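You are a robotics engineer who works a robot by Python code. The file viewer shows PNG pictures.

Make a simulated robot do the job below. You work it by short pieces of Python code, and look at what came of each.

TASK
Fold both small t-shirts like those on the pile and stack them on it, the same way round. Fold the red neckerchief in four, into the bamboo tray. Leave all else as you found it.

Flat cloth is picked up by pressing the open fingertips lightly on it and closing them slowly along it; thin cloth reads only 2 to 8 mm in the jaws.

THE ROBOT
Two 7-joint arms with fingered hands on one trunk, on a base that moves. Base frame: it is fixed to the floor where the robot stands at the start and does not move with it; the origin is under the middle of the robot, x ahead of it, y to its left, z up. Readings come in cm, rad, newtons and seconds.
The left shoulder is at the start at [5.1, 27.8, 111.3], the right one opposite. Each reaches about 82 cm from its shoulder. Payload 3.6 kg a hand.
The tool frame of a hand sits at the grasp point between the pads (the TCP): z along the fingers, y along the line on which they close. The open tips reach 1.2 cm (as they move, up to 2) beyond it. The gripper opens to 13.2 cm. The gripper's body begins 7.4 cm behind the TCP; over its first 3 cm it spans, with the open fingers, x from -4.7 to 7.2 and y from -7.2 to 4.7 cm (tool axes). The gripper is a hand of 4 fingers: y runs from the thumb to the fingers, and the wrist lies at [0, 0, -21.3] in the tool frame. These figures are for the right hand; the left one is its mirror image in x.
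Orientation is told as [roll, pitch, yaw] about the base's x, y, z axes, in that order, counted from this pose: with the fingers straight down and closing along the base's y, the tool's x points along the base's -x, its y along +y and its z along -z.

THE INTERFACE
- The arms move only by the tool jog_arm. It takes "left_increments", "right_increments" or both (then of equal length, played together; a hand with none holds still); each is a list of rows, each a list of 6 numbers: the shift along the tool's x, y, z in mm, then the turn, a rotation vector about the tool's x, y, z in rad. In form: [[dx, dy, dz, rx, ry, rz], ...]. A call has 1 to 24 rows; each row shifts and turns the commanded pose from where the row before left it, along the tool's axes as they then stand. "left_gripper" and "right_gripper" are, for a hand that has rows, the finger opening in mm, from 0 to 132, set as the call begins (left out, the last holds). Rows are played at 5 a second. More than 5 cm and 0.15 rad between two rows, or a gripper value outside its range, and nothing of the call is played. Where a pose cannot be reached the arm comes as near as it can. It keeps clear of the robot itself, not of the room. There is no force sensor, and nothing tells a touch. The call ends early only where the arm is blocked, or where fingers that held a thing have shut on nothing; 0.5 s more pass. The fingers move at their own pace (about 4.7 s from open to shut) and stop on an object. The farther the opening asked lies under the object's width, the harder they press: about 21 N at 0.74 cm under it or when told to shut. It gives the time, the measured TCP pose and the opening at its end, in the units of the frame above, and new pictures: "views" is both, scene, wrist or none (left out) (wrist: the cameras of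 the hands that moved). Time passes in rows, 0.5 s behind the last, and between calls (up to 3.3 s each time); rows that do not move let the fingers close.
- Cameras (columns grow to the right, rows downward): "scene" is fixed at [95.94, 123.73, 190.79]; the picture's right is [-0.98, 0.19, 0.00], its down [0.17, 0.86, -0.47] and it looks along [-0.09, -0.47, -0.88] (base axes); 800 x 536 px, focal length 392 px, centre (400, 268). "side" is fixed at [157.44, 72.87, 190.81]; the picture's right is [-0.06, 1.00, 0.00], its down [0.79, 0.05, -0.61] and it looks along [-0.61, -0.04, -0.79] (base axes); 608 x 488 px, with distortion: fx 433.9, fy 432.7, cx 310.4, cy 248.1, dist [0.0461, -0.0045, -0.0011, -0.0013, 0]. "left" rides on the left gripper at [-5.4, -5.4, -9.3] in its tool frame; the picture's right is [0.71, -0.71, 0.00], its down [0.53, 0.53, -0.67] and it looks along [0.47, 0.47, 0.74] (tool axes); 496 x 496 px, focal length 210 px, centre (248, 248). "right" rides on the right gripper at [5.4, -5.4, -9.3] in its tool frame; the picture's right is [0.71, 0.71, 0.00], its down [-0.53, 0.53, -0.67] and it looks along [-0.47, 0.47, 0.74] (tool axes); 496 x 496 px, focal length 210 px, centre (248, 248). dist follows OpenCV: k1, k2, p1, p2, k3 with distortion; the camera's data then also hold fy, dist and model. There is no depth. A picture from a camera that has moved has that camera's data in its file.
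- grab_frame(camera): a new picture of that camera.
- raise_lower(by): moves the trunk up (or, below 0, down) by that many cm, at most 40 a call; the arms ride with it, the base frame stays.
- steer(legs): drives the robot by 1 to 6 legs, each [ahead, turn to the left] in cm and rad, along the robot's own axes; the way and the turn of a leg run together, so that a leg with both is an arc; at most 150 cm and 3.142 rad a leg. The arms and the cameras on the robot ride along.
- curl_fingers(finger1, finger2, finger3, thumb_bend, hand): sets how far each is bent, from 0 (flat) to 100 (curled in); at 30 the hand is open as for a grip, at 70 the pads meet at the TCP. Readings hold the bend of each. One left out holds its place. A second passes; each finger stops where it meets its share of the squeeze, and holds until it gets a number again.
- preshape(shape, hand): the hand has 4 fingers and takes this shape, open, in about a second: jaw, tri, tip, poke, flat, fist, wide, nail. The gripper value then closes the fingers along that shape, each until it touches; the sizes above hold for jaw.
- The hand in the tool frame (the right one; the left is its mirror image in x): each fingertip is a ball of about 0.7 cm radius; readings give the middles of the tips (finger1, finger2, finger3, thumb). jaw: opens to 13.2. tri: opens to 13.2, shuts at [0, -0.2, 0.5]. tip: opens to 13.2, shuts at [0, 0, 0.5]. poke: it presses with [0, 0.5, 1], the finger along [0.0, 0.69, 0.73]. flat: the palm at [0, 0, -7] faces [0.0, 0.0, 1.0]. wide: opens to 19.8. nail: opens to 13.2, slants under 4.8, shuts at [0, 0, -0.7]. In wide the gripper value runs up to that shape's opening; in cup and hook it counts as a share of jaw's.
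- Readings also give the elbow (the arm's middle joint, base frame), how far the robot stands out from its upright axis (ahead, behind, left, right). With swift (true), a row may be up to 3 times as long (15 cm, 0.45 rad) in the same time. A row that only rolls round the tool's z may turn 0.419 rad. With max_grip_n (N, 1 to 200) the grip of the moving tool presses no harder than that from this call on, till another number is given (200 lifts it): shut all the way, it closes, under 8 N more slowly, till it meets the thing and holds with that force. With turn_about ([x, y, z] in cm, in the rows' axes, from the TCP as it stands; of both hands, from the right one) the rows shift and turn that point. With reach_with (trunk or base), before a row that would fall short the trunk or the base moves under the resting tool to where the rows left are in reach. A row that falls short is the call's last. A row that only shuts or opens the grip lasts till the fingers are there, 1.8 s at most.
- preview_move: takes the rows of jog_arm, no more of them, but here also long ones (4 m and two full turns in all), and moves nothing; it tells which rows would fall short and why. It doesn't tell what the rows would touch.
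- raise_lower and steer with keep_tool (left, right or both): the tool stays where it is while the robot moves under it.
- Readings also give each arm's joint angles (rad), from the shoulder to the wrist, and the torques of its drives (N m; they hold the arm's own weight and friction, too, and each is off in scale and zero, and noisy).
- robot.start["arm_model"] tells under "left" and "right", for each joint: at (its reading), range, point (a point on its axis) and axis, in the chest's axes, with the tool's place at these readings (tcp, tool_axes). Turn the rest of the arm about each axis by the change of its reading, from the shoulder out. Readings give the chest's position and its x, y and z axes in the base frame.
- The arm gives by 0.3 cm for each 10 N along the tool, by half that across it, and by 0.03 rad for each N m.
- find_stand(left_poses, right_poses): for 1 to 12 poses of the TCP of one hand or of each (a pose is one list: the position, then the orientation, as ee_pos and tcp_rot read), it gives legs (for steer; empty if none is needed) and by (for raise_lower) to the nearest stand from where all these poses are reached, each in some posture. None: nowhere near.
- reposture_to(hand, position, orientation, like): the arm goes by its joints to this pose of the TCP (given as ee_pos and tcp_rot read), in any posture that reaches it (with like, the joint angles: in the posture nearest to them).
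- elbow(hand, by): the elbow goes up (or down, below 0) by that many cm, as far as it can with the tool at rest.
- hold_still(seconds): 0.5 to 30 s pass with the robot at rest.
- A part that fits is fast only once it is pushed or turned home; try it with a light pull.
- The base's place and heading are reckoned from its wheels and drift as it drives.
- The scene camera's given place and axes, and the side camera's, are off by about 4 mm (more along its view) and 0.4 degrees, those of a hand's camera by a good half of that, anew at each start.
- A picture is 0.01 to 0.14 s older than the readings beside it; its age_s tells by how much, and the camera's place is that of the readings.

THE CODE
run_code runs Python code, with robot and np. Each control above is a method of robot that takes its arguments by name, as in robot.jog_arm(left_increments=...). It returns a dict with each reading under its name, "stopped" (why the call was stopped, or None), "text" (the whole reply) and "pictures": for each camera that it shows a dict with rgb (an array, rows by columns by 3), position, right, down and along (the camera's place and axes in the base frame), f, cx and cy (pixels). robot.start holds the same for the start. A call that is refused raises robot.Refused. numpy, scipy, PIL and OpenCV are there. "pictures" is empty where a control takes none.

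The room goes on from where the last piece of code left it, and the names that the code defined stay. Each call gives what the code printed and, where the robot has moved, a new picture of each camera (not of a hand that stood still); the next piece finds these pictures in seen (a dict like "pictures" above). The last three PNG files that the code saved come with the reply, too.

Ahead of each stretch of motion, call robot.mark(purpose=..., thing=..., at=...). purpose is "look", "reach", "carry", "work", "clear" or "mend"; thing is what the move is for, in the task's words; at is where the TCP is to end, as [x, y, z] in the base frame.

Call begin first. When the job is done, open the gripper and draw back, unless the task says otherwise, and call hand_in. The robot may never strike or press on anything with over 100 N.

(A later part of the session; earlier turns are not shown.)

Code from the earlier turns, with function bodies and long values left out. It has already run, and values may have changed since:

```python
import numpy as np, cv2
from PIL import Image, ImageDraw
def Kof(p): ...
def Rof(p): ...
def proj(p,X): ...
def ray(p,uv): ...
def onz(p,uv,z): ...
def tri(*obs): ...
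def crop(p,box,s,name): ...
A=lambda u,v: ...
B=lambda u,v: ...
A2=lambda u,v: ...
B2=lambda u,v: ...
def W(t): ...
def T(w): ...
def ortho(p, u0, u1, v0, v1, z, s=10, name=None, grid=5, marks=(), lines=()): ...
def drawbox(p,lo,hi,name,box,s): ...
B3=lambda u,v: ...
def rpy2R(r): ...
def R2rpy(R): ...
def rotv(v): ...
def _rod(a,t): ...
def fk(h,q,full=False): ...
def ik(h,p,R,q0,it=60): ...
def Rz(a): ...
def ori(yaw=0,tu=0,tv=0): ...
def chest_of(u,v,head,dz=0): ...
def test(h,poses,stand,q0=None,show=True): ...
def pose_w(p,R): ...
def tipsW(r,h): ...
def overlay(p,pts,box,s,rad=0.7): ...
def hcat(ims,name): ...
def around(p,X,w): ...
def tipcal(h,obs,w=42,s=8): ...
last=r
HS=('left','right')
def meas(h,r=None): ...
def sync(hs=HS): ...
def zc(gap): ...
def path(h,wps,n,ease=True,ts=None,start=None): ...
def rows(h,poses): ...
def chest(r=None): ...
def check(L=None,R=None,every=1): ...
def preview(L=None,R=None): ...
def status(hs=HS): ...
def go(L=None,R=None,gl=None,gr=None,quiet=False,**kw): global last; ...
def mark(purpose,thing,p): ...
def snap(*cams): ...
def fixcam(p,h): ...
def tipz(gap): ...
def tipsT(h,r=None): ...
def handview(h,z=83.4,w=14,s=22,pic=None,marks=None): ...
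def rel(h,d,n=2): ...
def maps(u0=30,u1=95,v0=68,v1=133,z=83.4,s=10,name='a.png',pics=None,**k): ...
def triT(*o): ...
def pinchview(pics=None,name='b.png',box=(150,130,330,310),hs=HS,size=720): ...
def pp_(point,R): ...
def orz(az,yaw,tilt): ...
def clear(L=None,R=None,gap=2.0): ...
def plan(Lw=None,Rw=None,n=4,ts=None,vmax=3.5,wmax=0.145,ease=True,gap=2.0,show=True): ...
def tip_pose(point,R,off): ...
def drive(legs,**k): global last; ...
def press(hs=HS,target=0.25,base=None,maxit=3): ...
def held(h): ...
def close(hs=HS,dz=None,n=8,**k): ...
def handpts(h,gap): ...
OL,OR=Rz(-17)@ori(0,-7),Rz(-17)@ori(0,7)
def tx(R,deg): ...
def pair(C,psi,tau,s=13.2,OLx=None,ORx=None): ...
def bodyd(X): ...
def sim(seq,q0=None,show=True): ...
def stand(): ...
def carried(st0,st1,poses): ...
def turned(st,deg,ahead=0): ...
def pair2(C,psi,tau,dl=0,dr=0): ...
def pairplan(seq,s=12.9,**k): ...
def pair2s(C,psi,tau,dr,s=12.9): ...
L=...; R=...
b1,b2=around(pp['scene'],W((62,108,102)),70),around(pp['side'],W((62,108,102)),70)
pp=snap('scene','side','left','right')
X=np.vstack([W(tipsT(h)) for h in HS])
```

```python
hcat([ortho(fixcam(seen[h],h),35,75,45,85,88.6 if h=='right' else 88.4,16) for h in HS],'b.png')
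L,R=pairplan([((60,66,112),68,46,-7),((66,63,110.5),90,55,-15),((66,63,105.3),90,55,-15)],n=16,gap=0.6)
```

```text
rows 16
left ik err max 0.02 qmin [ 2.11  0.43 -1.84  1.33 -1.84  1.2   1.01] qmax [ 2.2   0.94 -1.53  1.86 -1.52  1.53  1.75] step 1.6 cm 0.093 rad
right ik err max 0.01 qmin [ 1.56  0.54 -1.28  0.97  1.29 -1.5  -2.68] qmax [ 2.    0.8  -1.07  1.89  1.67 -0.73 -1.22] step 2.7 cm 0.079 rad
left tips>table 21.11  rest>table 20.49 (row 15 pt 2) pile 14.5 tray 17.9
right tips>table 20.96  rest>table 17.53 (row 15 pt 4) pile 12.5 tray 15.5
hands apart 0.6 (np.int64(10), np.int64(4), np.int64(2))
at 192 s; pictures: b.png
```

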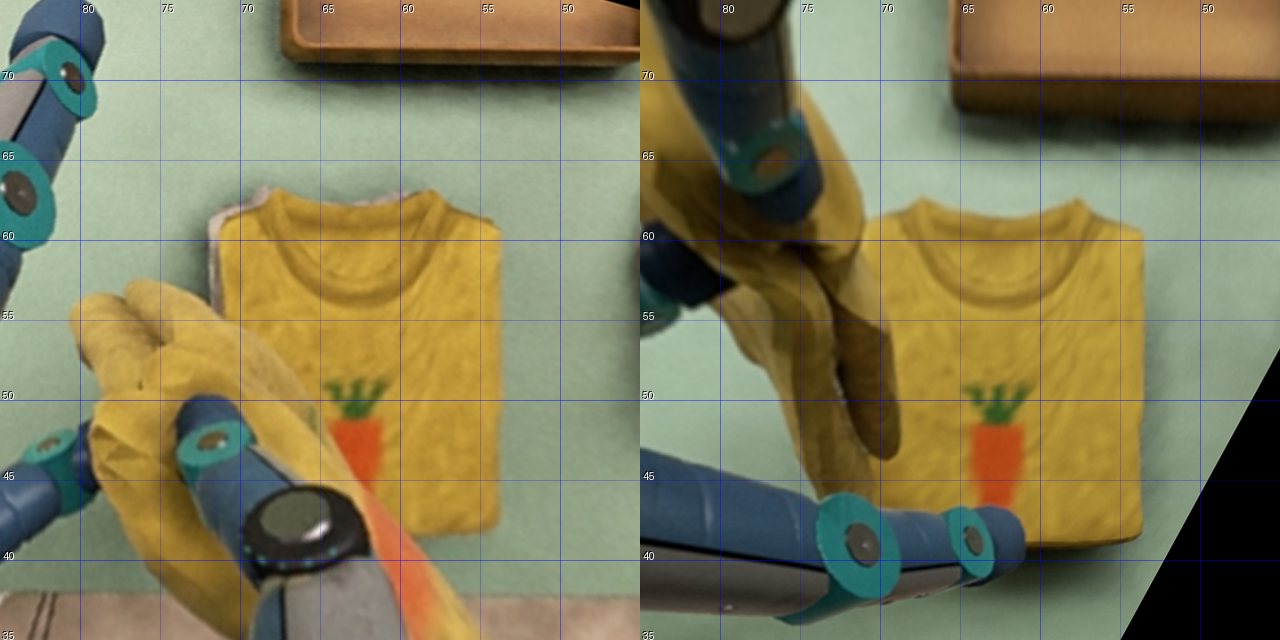

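```python
L,R=pairplan([((60,66,112),68,46,-6),((67,62.5,110.5),90,55,-12),((67,62.5,104.2),90,55,-12)],n=16,gap=0.6)
go(L,R,quiet=True)
pp=snap('scene','side'); X=W((64,62,95))
hcat([overlay(pp[c],[],around(pp[c],X,55),6) for c in ('scene','side')],'a.png')
L,R=pairplan([((61,62.5,103.8),90,55,-10),((54,62.5,101),90,55,-6),((48.5,62.5,96),90,55,0),((46.2,62.5,92.8),90,55,0)],n=16,gap=0.6)
go(L,R); print({h:held(h) for h in HS})
pp=snap('scene','side','left','right')
maps(pics=pp,u0=33,u1=75,v0=42,v1=84,s=15,z=90.5,name='b.png')
```

```text
rows 16
left ik err max 0.02 qmin [ 2.08  0.42 -1.85  1.28 -1.86  1.2   1.02] qmax [ 2.2   0.94 -1.53  1.86 -1.52  1.52  1.74] step 1.7 cm 0.093 rad
right ik err max 0.02 qmin [ 1.56  0.49 -1.28  0.87  1.29 -1.5  -2.8 ] qmax [ 2.    0.8  -1.05  1.89  1.7  -0.73 -1.22] step 2.9 cm 0.080 rad
left tips>table 20.01  rest>table 19.39 (row 15 pt 2) pile 13.4 tray 16.5
right tips>table 19.83  rest>table 16.78 (row 15 pt 4) pile 12.0 tray 14.2
hands apart 0.7 (np.int64(10), np.int64(4), np.int64(2))
rows 16
left ik err max 0.02 qmin [ 2.05 -0.04 -1.84  1.35 -1.86  1.5   1.76] qmax [ 2.13  0.41 -1.77  1.43 -1.78  1.67  2.18] step 2.0 cm 0.000 rad
right ik err max 0.02 qmin [ 1.15  0.53 -1.17  1.01  1.24 -0.72 -2.75] qmax [ 1.54  1.11 -1.08  1.89  1.63 -0.47 -2.53] step 2.0 cm 0.026 rad
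left tips>table 8.61  rest>table 7.99 (row 15 pt 2) pile 2.0 tray 16.8
right tips>table 8.36  rest>table 6.79 (row 15 pt 6) pile 1.8 tray 14.7
hands apart 1.0 (np.int64(0), np.int64(4), np.int64(2))
STOPPED None ["left hand out of reach, approached as far as the arm can: row 15 (row 15: the arm would meet the robot's body; short by 1.2 cm and 0.0 rad)"]
left at [46.87 68.98 94.9 ] err [ 1.11 -0.04  1.77] rot [-0.    -0.002 -0.003] gap 1.37 tips [0.03 2.18 0.23] [0.06 0.6  0.19] tq [9.6, 4.18, 5.1, -0.38]
right at [46.27 56.05 93.87] err [0.53 0.07 0.77] rot [ 0.001  0.    -0.001] gap 1.33 tips [0.01 2.29 0.22] [-0.04  0.4   0.46] tq [12.25, 4.84, 5.94, -0.85]
Traceback (most recent call last):
  File "code72", line 7, in <module>
    go(L,R); print({h:held(h) for h in HS})
    ~~^^^^^
RuntimeError: stopped
at 199 s; pictures: scene, right, left, side, a.png
```

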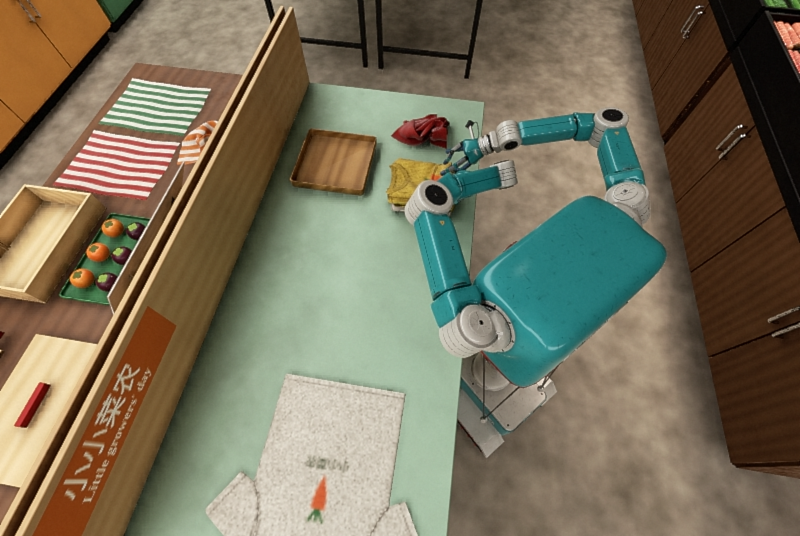

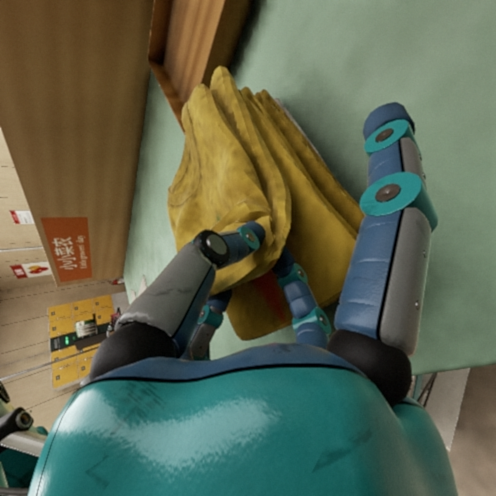

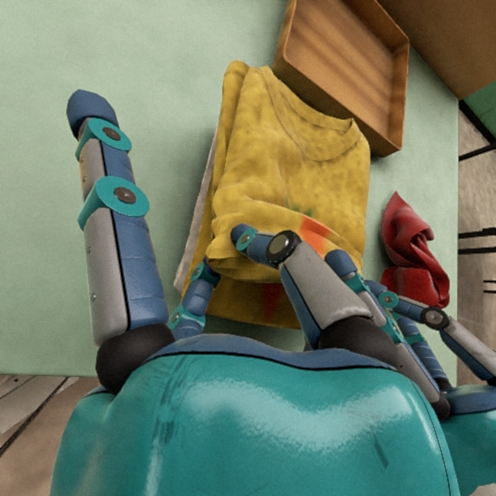

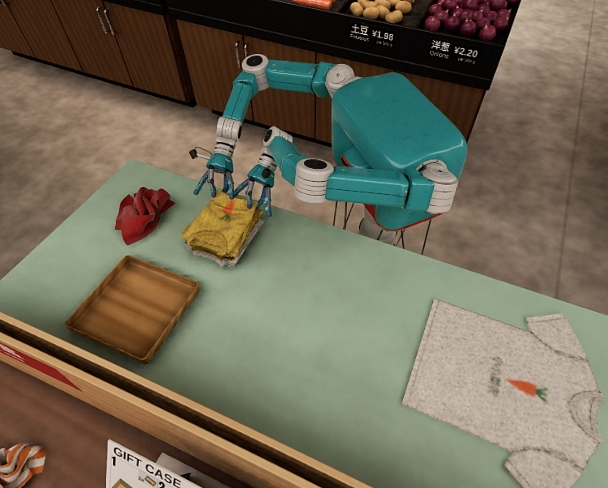

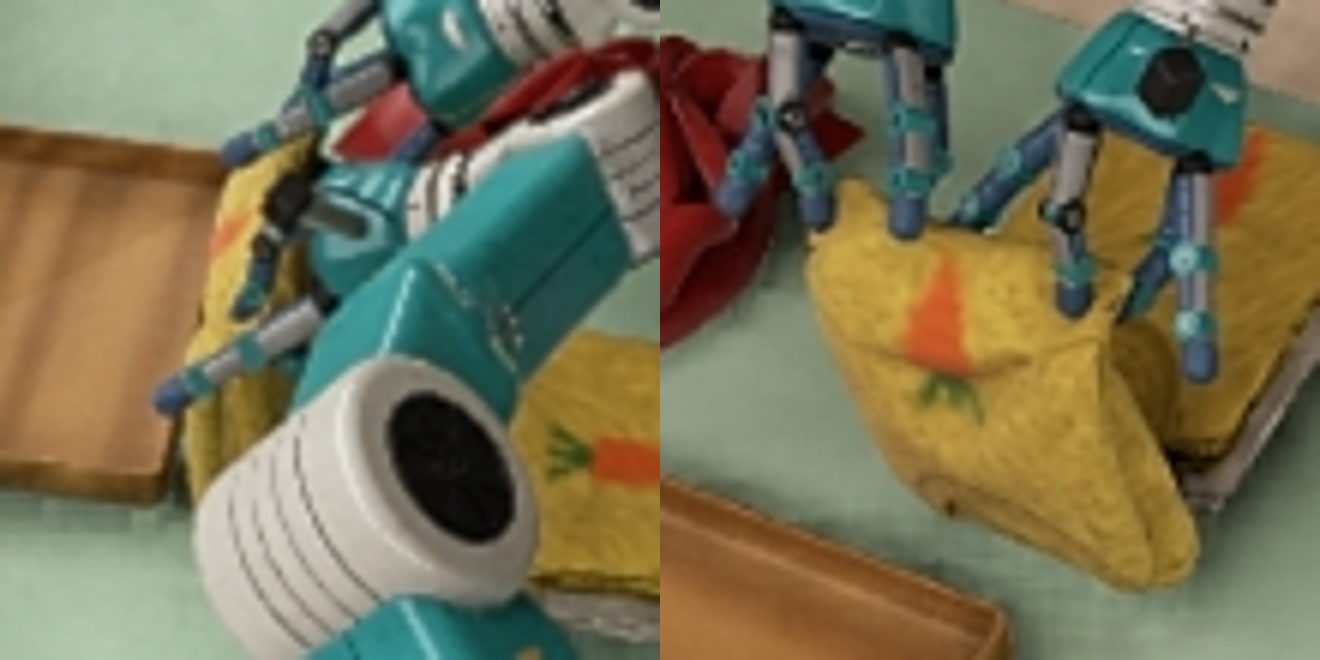

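```python
maps(u0=33,u1=75,v0=42,v1=84,s=15,z=90.3,name='b.png')
hcat([ortho(fixcam(seen[h],h),33,75,42,84,90.0,15) for h in HS],'a.png')
print(last['left_joint angles'],last['right_joint angles'])
```

```text
[1.859, 0.044, -1.555, 1.412, -2.054, 1.909, 2.079] [1.161, 1.112, -1.157, 1.88, 1.274, -0.485, -2.55]
at 199 s; pictures: b.png, a.png
```

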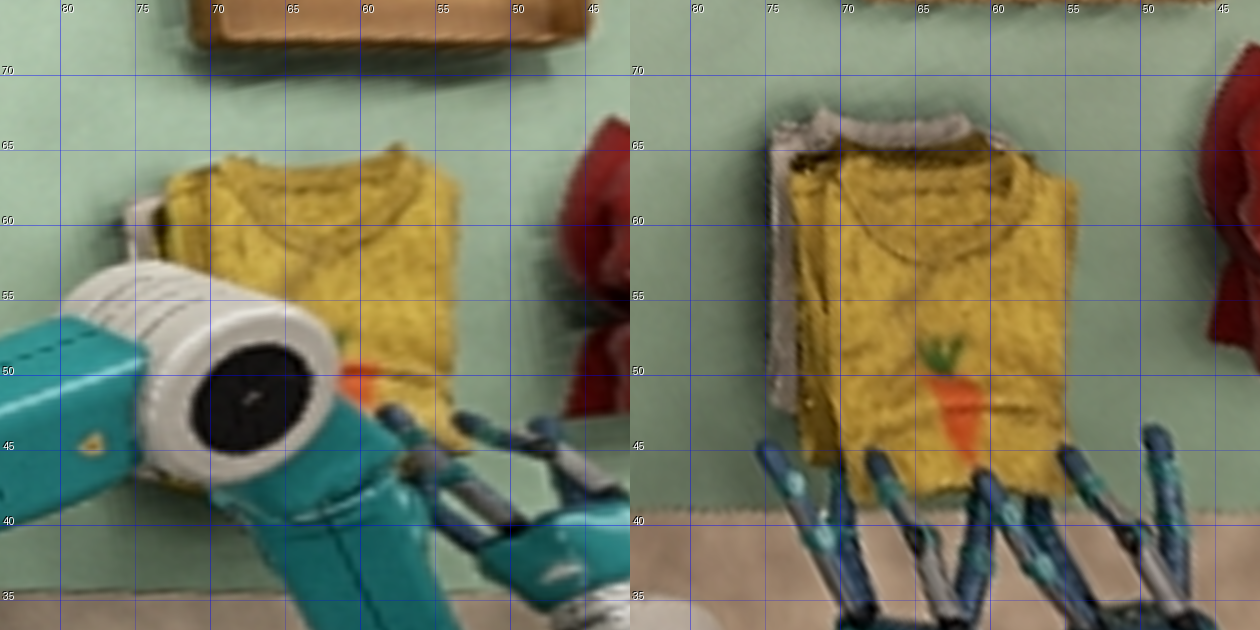

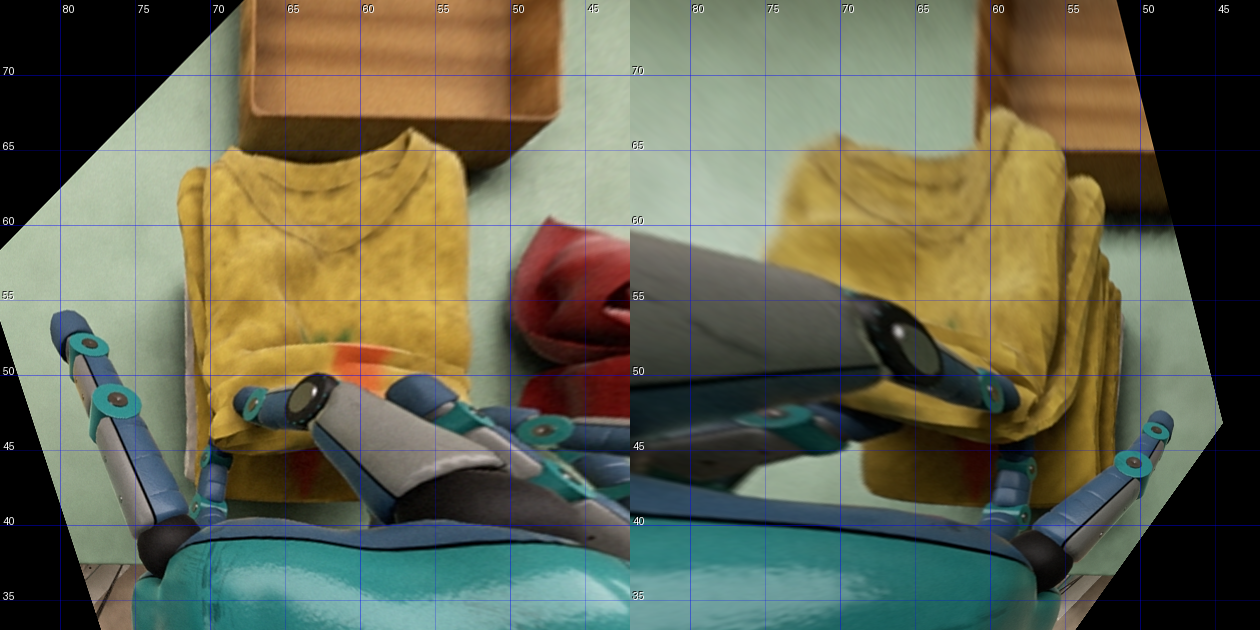

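```python
def actual(h):
    f=np.array(last[h+'_fingertips']); return (f[1]+f[3])/2
l,r_=pair((45,62.6,91),90,52,12.9)
RLn=Rz(-15)@l[1]; RRn=r_[1]
L,R=plan([tip_pose((44.6,69.5,92.6),RLn,actual('left')),tip_pose((43.7,69.5,91.0),RLn,actual('left'))],[tip_pose((44.3,56.5,92.2),RRn,actual('right')),tip_pose((43.5,56.5,91.2),RRn,actual('right'))],n=7,ts=[4,7],gap=0.6)
print([t for t in preview(L,R)['text'].split('\n')][:0])
```

```text
rows 7
left ik err max 0.01 qmin [ 1.82  0.05 -1.58  1.43 -2.15  1.76  2.01] qmax [ 1.86  0.12 -1.56  1.61 -2.07  1.88  2.06] step 0.7 cm 0.078 rad
right ik err max 0.01 qmin [ 1.14  1.11 -1.17  1.89  1.26 -0.53 -2.55] qmax [ 1.17  1.15 -1.16  1.93  1.3  -0.5  -2.53] step 0.5 cm 0.015 rad
left tips>table 7.67  rest>table 7.27 (row 6 pt 2) pile 1.4 tray 24.5
right tips>table 7.67  rest>table 6.11 (row 6 pt 6) pile 1.6 tray 25.3
hands apart 1.1 (np.int64(0), np.int64(8), np.int64(9))
every row is in reach
left fingertips at the last pose, as now bent (base frame): [[70.8, 55.6, 92.9], [63.8, 51.7, 89.9], [58.8, 45.6, 90.3], [64.3, 50.8, 91.1]]
right fingertips at the last pose, as now bent (base frame): [[56.4, 31.4, 89.2], [58.3, 39.0, 89.8], [62.5, 44.3, 93.7], [59.3, 38.0, 91.2]]
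[]
at 199 s; pictures: scene, side
```

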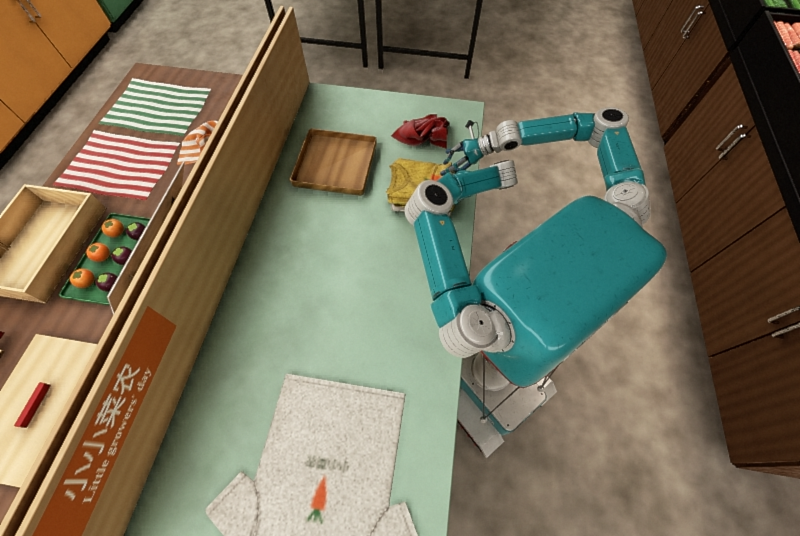

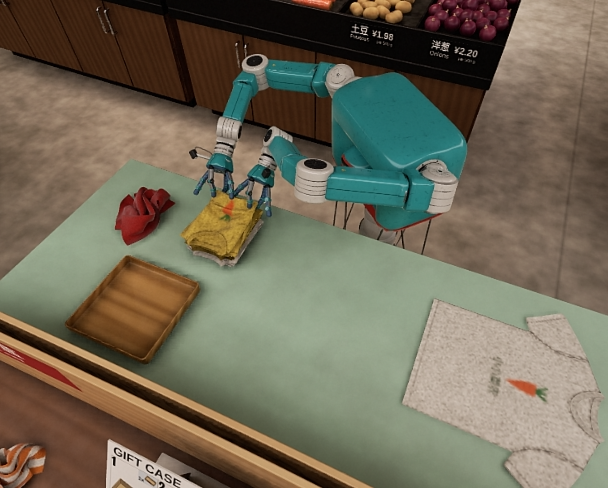

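```python
go(L,R)
pp=snap('scene','side','left','right')
maps(pics=pp,u0=33,u1=75,v0=42,v1=84,s=15,z=90.3,name='b.png')
hcat([ortho(fixcam(pp[h],h),33,75,42,84,90.0,15) for h in HS],'a.png')
```

```text
left at [44.34 69.03 92.22] err [0.08 0.03 0.03] rot [-0.001 -0.001  0.002] gap 1.37 tips [0.03 2.18 0.23] [0.06 0.6  0.19] tq [8.88, 3.87, 5.4, -0.46]
right at [44.04 56.01 92.44] err [ 0.02 -0.04  0.03] rot [-0.003 -0.    -0.001] gap 1.22 tips [0.05 2.34 0.44] [-0.04  0.4   0.46] tq [11.71, 5.79, 6.19, -0.47]
at 201 s; pictures: scene, right, left, side, b.png, a.png
```

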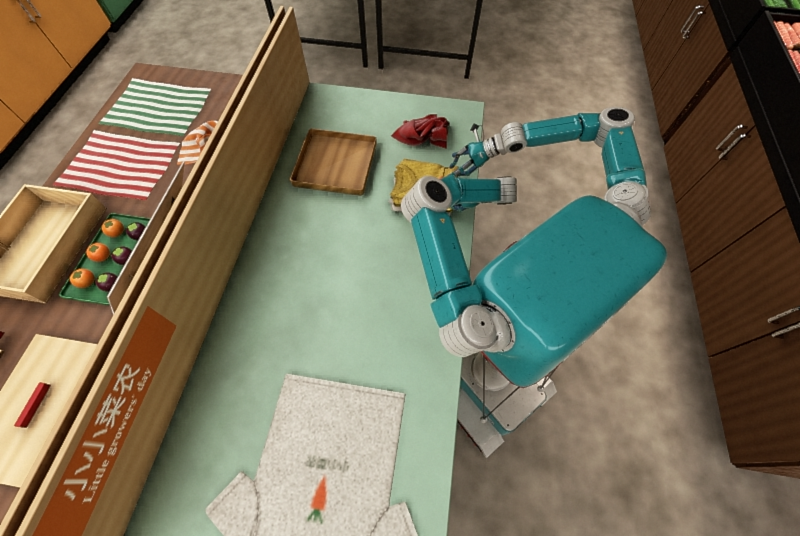

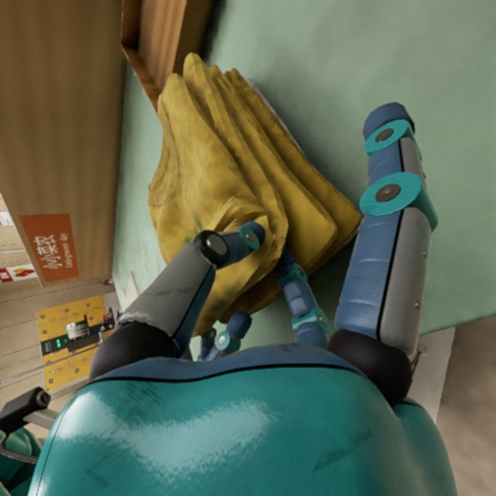

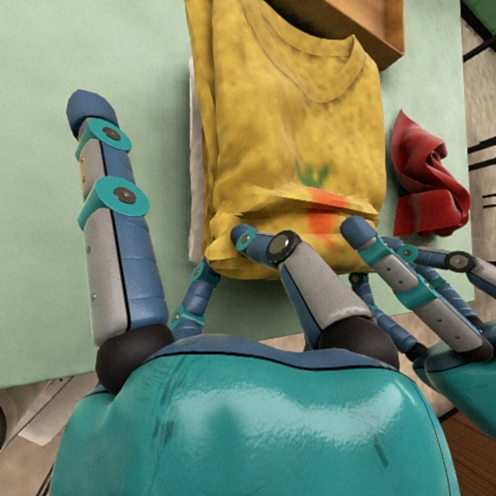

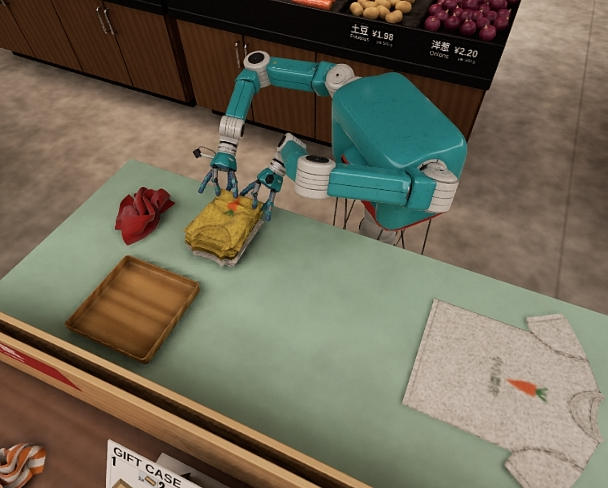

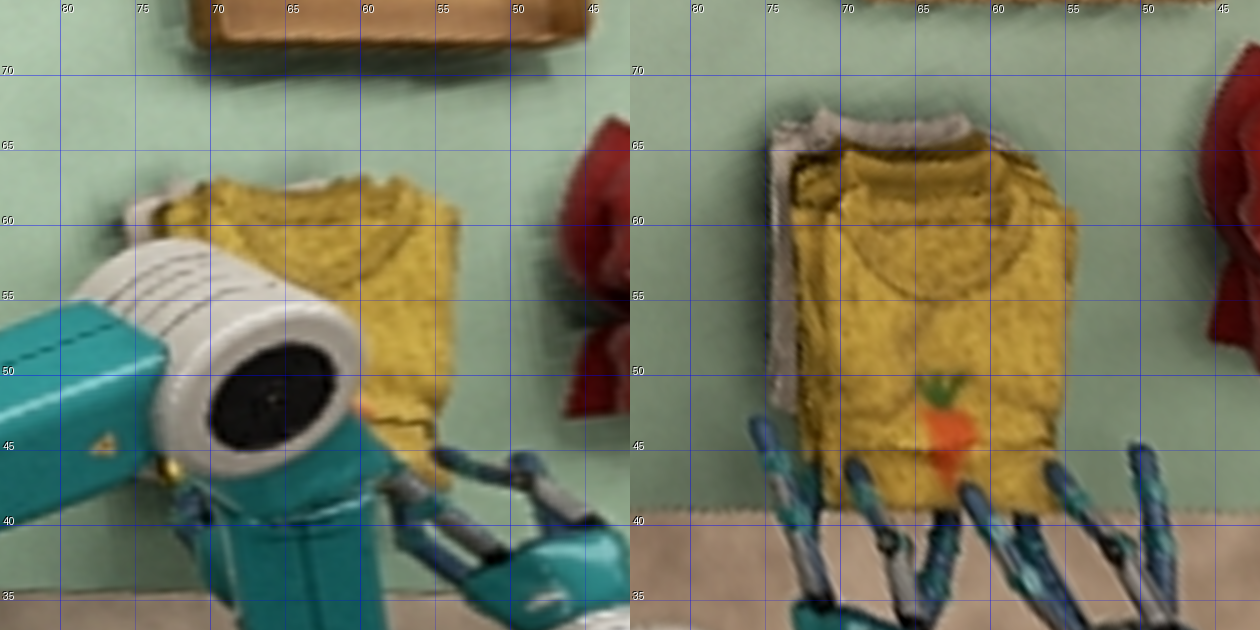

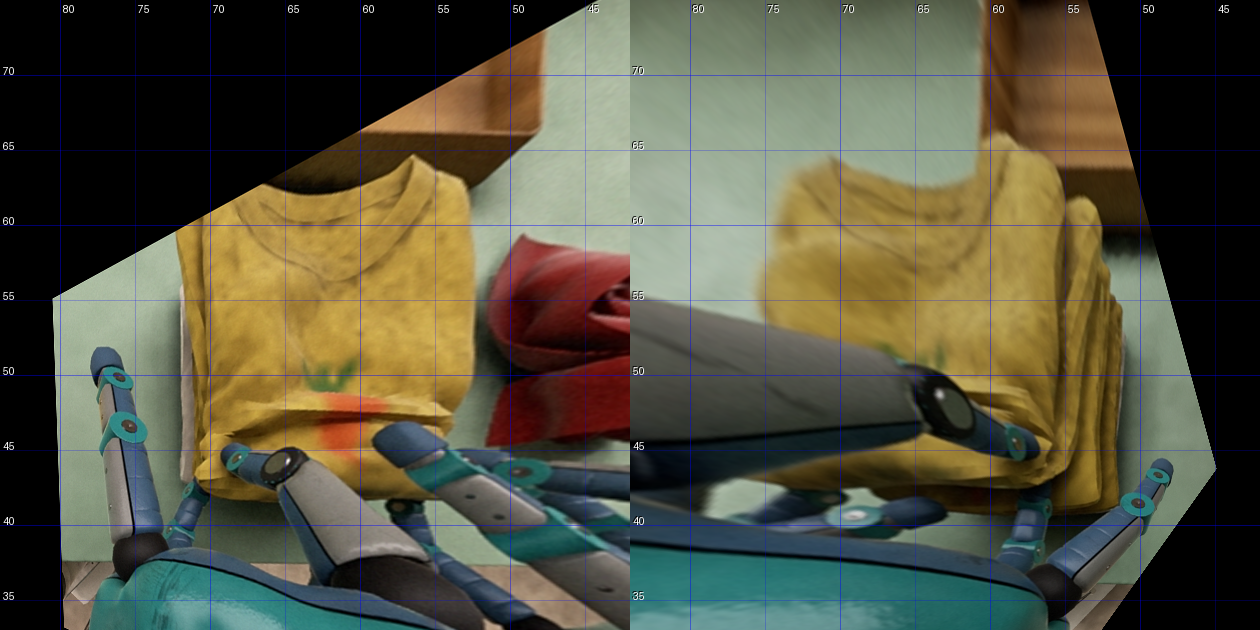

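```python
f2=(0,2.7,0.5)
l,r_=pair((45,62.6,91),90,40,12.9); RL3=Rz(-20)@l[1]; RR3=r_[1]
l,r_=pair((45,62.6,91),90,20,12.9); RL4=Rz(-25)@l[1]; RR4=r_[1]
tl,tr=tipsT('left')[1],tipsT('right')[1]
mark('clear','yellow t-shirt',(42,72,100))
L,R=plan([tip_pose(tl+[-.4,0,-.1],RLn,f2),tip_pose(tl+[-3.2,0.8,0],RL3,f2),tip_pose(tl+[-4.2,4,8],RL4,f2)],[tip_pose(tr+[-.4,0,-.1],RRn,f2),tip_pose(tr+[-3.2,-.3,0],RR3,f2),tip_pose(tr+[-4.2,-1,8],RR4,f2)],n=17,ts=[5,10,17],gap=4,ease=False)
go(L,R,gl=40,gr=40)
pp=snap('scene','side','left','right')
maps(pics=pp,u0=33,u1=75,v0=42,v1=84,s=15,z=90.3,name='b.png')
hcat([ortho(fixcam(pp[h],h),33,75,42,84,90.3,15) for h in HS],'a.png')
```

```text
rows 17
left ik err max 0.01 qmin [ 1.87  0.07 -1.66  1.58 -2.05  1.54  1.74] qmax [ 1.92  0.37 -1.3   1.71 -1.65  1.68  2.08] step 1.7 cm 0.051 rad
right ik err max 0.00 qmin [ 1.14  1.07 -1.22  1.68  1.28 -1.24 -2.69] qmax [ 1.54  1.19 -1.17  1.93  1.78 -0.51 -2.54] step 1.6 cm 0.050 rad
left tips>table 6.55  rest>table 6.75 (row 0 pt 14) pile 0.5 tray 24.9
right tips>table 6.47  rest>table 6.19 (row 0 pt 6) pile 0.7 tray 26.2
hands apart 1.4 (np.int64(1), np.int64(15), np.int64(5))
left at [41.04 72.27 99.79] err [0.07 0.02 0.01] rot [ 0.     0.001 -0.003] gap 4.03 tips [-0.03  2.75  0.48] [ 0.04 -2.7   0.45] tq [9.74, 2.98, 6.14, -0.63]
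right at [41.11 54.79 99.81] err [ 0.06 -0.05  0.06] rot [-0.001 -0.     0.001] gap 4.1 tips [0.09 2.67 0.54] [ 0.04 -2.7   0.55] tq [13.66, 2.81, 5.85, -1.39]
at 205 s; pictures: scene, right, left, side, b.png, a.png
```

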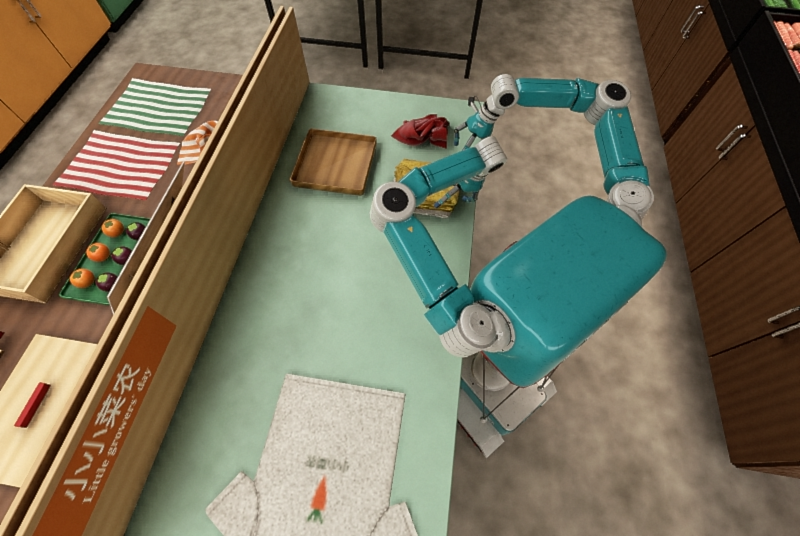

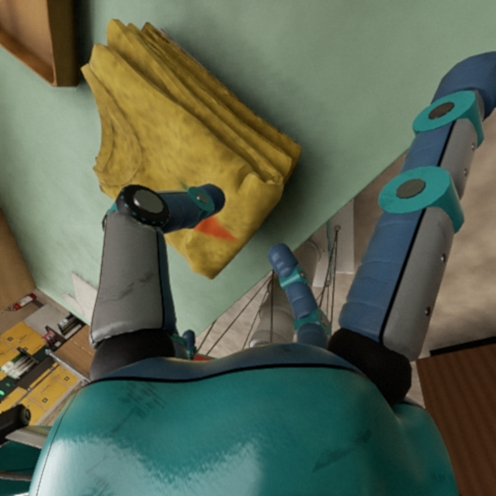

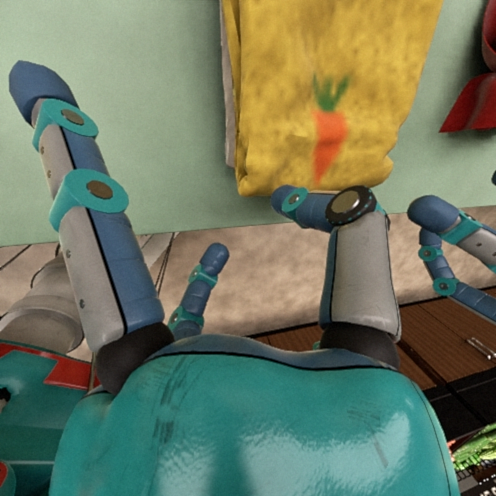

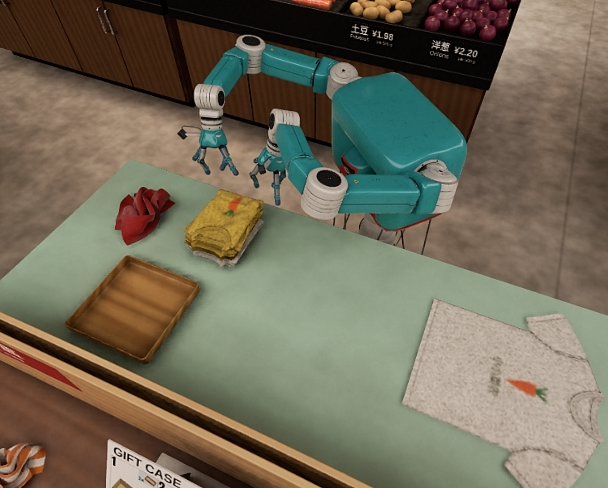

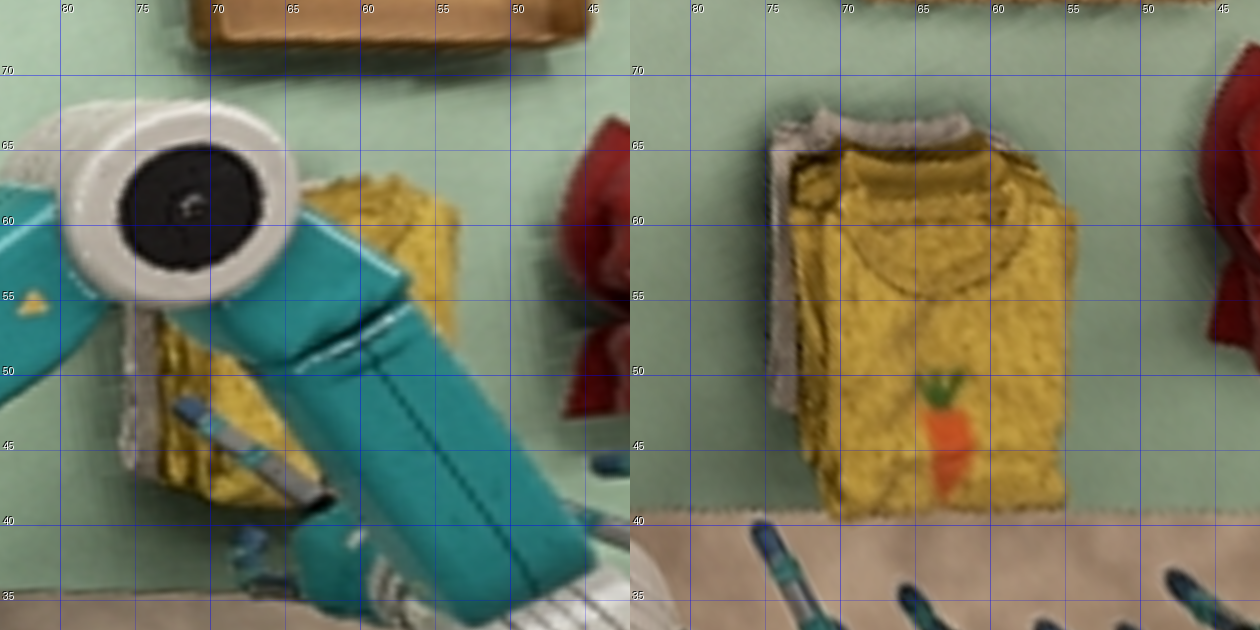

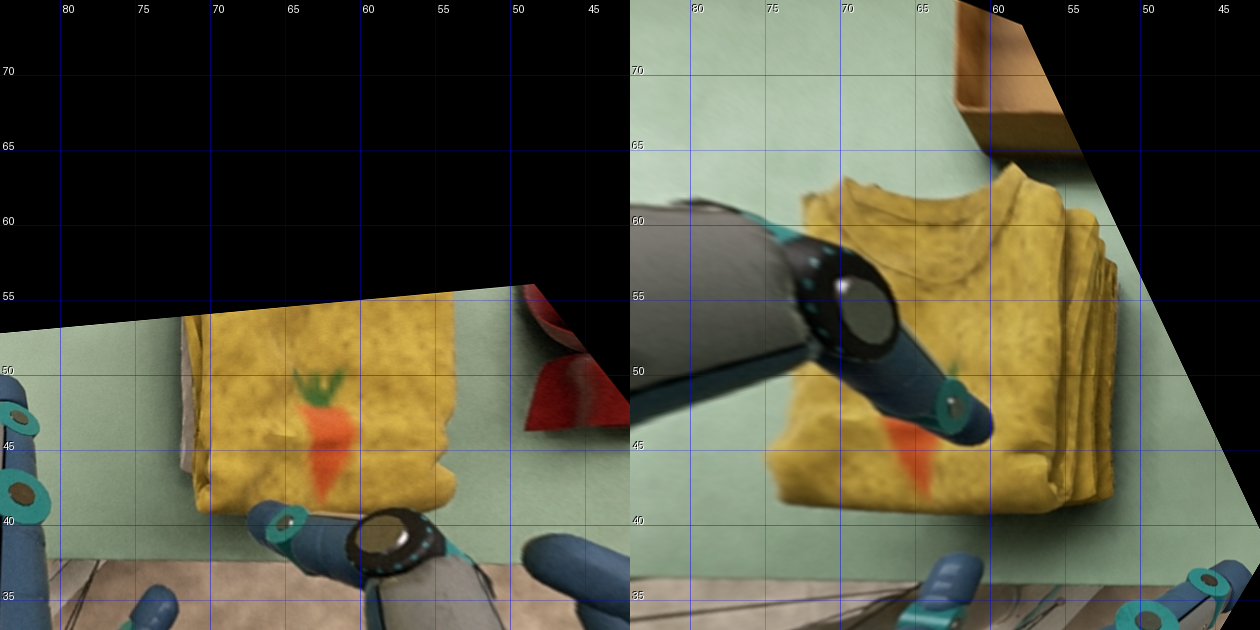

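```python
import inspect, glob
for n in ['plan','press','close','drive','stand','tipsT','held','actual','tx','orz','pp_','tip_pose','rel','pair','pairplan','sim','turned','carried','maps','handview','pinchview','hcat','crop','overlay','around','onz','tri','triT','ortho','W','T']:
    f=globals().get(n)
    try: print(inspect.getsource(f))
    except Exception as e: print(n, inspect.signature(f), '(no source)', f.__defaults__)
pp=snap('left','right','scene','side')
Image.fromarray(pp['scene']['rgb']).resize((1600,1072),Image.LANCZOS).save('a.png')
Image.fromarray(pp['side']['rgb']).resize((1216,976),Image.LANCZOS).save('b.png')
```

```text
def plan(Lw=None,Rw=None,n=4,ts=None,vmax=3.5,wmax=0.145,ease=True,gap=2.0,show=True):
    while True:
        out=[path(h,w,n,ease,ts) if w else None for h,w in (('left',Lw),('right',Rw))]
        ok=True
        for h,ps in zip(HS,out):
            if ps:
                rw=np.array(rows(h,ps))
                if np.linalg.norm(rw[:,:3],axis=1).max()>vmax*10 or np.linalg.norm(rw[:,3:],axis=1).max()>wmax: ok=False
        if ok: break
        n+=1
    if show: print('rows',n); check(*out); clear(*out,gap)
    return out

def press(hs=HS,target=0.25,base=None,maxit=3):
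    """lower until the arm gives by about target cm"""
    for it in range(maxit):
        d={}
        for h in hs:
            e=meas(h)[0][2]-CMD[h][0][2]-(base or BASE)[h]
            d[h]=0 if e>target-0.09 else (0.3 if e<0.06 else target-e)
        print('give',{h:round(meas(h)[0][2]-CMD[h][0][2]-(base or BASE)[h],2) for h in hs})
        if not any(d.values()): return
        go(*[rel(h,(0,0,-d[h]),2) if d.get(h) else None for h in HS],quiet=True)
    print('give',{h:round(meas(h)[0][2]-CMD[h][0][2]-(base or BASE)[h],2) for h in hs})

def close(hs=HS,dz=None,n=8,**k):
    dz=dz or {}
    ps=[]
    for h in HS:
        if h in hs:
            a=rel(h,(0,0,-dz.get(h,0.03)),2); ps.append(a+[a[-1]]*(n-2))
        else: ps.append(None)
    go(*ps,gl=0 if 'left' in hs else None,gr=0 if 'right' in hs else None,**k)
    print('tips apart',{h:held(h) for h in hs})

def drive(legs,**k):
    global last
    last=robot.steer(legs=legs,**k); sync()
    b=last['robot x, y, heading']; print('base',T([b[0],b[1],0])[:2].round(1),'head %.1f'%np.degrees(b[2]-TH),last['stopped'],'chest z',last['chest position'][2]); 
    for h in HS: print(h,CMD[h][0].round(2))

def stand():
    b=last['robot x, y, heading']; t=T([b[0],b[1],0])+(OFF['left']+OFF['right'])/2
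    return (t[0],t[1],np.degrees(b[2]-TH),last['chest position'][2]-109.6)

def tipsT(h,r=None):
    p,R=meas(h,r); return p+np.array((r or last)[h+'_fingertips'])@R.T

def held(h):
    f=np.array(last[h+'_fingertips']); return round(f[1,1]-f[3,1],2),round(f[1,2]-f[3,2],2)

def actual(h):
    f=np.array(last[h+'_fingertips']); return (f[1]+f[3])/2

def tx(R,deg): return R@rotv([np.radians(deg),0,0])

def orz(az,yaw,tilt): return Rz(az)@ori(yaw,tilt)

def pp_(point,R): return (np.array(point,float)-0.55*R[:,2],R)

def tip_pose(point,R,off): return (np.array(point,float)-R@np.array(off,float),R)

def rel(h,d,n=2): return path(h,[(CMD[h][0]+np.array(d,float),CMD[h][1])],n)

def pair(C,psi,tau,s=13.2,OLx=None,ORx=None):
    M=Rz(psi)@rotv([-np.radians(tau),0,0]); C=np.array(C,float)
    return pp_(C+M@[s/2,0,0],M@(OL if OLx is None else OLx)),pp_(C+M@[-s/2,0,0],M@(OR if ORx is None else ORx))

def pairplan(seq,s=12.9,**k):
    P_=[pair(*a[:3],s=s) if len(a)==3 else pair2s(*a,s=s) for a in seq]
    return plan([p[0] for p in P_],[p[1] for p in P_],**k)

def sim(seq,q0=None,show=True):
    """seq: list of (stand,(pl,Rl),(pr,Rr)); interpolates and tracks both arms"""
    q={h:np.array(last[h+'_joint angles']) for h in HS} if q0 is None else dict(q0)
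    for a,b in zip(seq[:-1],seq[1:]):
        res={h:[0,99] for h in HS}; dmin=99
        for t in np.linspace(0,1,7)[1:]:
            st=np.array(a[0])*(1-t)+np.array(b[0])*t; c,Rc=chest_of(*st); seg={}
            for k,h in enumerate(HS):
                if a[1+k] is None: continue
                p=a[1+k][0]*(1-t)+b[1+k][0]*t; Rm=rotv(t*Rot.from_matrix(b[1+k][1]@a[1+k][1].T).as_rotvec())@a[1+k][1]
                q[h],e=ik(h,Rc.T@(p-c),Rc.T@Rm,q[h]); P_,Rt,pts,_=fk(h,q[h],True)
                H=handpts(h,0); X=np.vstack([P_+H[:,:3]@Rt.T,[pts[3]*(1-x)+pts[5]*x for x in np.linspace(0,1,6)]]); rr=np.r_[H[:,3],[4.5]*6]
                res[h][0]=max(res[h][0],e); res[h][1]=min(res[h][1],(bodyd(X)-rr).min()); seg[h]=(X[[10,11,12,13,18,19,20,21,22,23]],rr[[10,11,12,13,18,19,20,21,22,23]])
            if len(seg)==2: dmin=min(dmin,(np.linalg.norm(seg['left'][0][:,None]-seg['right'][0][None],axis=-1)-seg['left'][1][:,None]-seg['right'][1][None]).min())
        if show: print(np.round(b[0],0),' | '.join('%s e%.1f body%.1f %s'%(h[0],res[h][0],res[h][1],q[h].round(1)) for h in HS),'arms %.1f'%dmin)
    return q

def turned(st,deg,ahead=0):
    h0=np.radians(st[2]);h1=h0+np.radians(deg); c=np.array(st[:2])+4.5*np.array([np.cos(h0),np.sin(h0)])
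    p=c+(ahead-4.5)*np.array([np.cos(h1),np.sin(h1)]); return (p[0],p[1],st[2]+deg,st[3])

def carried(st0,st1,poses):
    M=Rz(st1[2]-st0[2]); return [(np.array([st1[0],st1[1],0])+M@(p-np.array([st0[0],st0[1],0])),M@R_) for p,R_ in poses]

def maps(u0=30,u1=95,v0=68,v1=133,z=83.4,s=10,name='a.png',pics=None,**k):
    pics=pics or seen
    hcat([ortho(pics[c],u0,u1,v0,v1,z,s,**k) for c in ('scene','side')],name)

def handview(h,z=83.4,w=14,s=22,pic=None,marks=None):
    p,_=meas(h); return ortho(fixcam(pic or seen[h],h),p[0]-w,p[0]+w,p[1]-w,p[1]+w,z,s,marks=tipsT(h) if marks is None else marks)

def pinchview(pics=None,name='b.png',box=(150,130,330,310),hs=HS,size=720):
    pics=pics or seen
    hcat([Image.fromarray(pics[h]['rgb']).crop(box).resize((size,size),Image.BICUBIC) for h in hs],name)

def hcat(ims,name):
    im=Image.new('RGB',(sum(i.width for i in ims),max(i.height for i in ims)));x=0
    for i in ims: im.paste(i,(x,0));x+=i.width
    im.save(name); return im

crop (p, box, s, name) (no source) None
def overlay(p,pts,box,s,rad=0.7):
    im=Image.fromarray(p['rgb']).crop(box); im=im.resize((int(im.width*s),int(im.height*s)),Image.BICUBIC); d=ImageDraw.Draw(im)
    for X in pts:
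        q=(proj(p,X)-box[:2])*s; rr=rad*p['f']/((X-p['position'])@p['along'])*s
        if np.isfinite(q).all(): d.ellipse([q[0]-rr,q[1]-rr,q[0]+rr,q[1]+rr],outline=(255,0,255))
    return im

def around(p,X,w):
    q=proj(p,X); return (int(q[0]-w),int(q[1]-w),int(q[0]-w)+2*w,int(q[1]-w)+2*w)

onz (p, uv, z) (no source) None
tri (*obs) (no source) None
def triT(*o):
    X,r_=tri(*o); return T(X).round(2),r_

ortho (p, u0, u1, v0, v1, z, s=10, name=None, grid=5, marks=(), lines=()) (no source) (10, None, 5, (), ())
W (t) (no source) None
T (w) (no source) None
at 205 s; pictures: a.png, b.png
```

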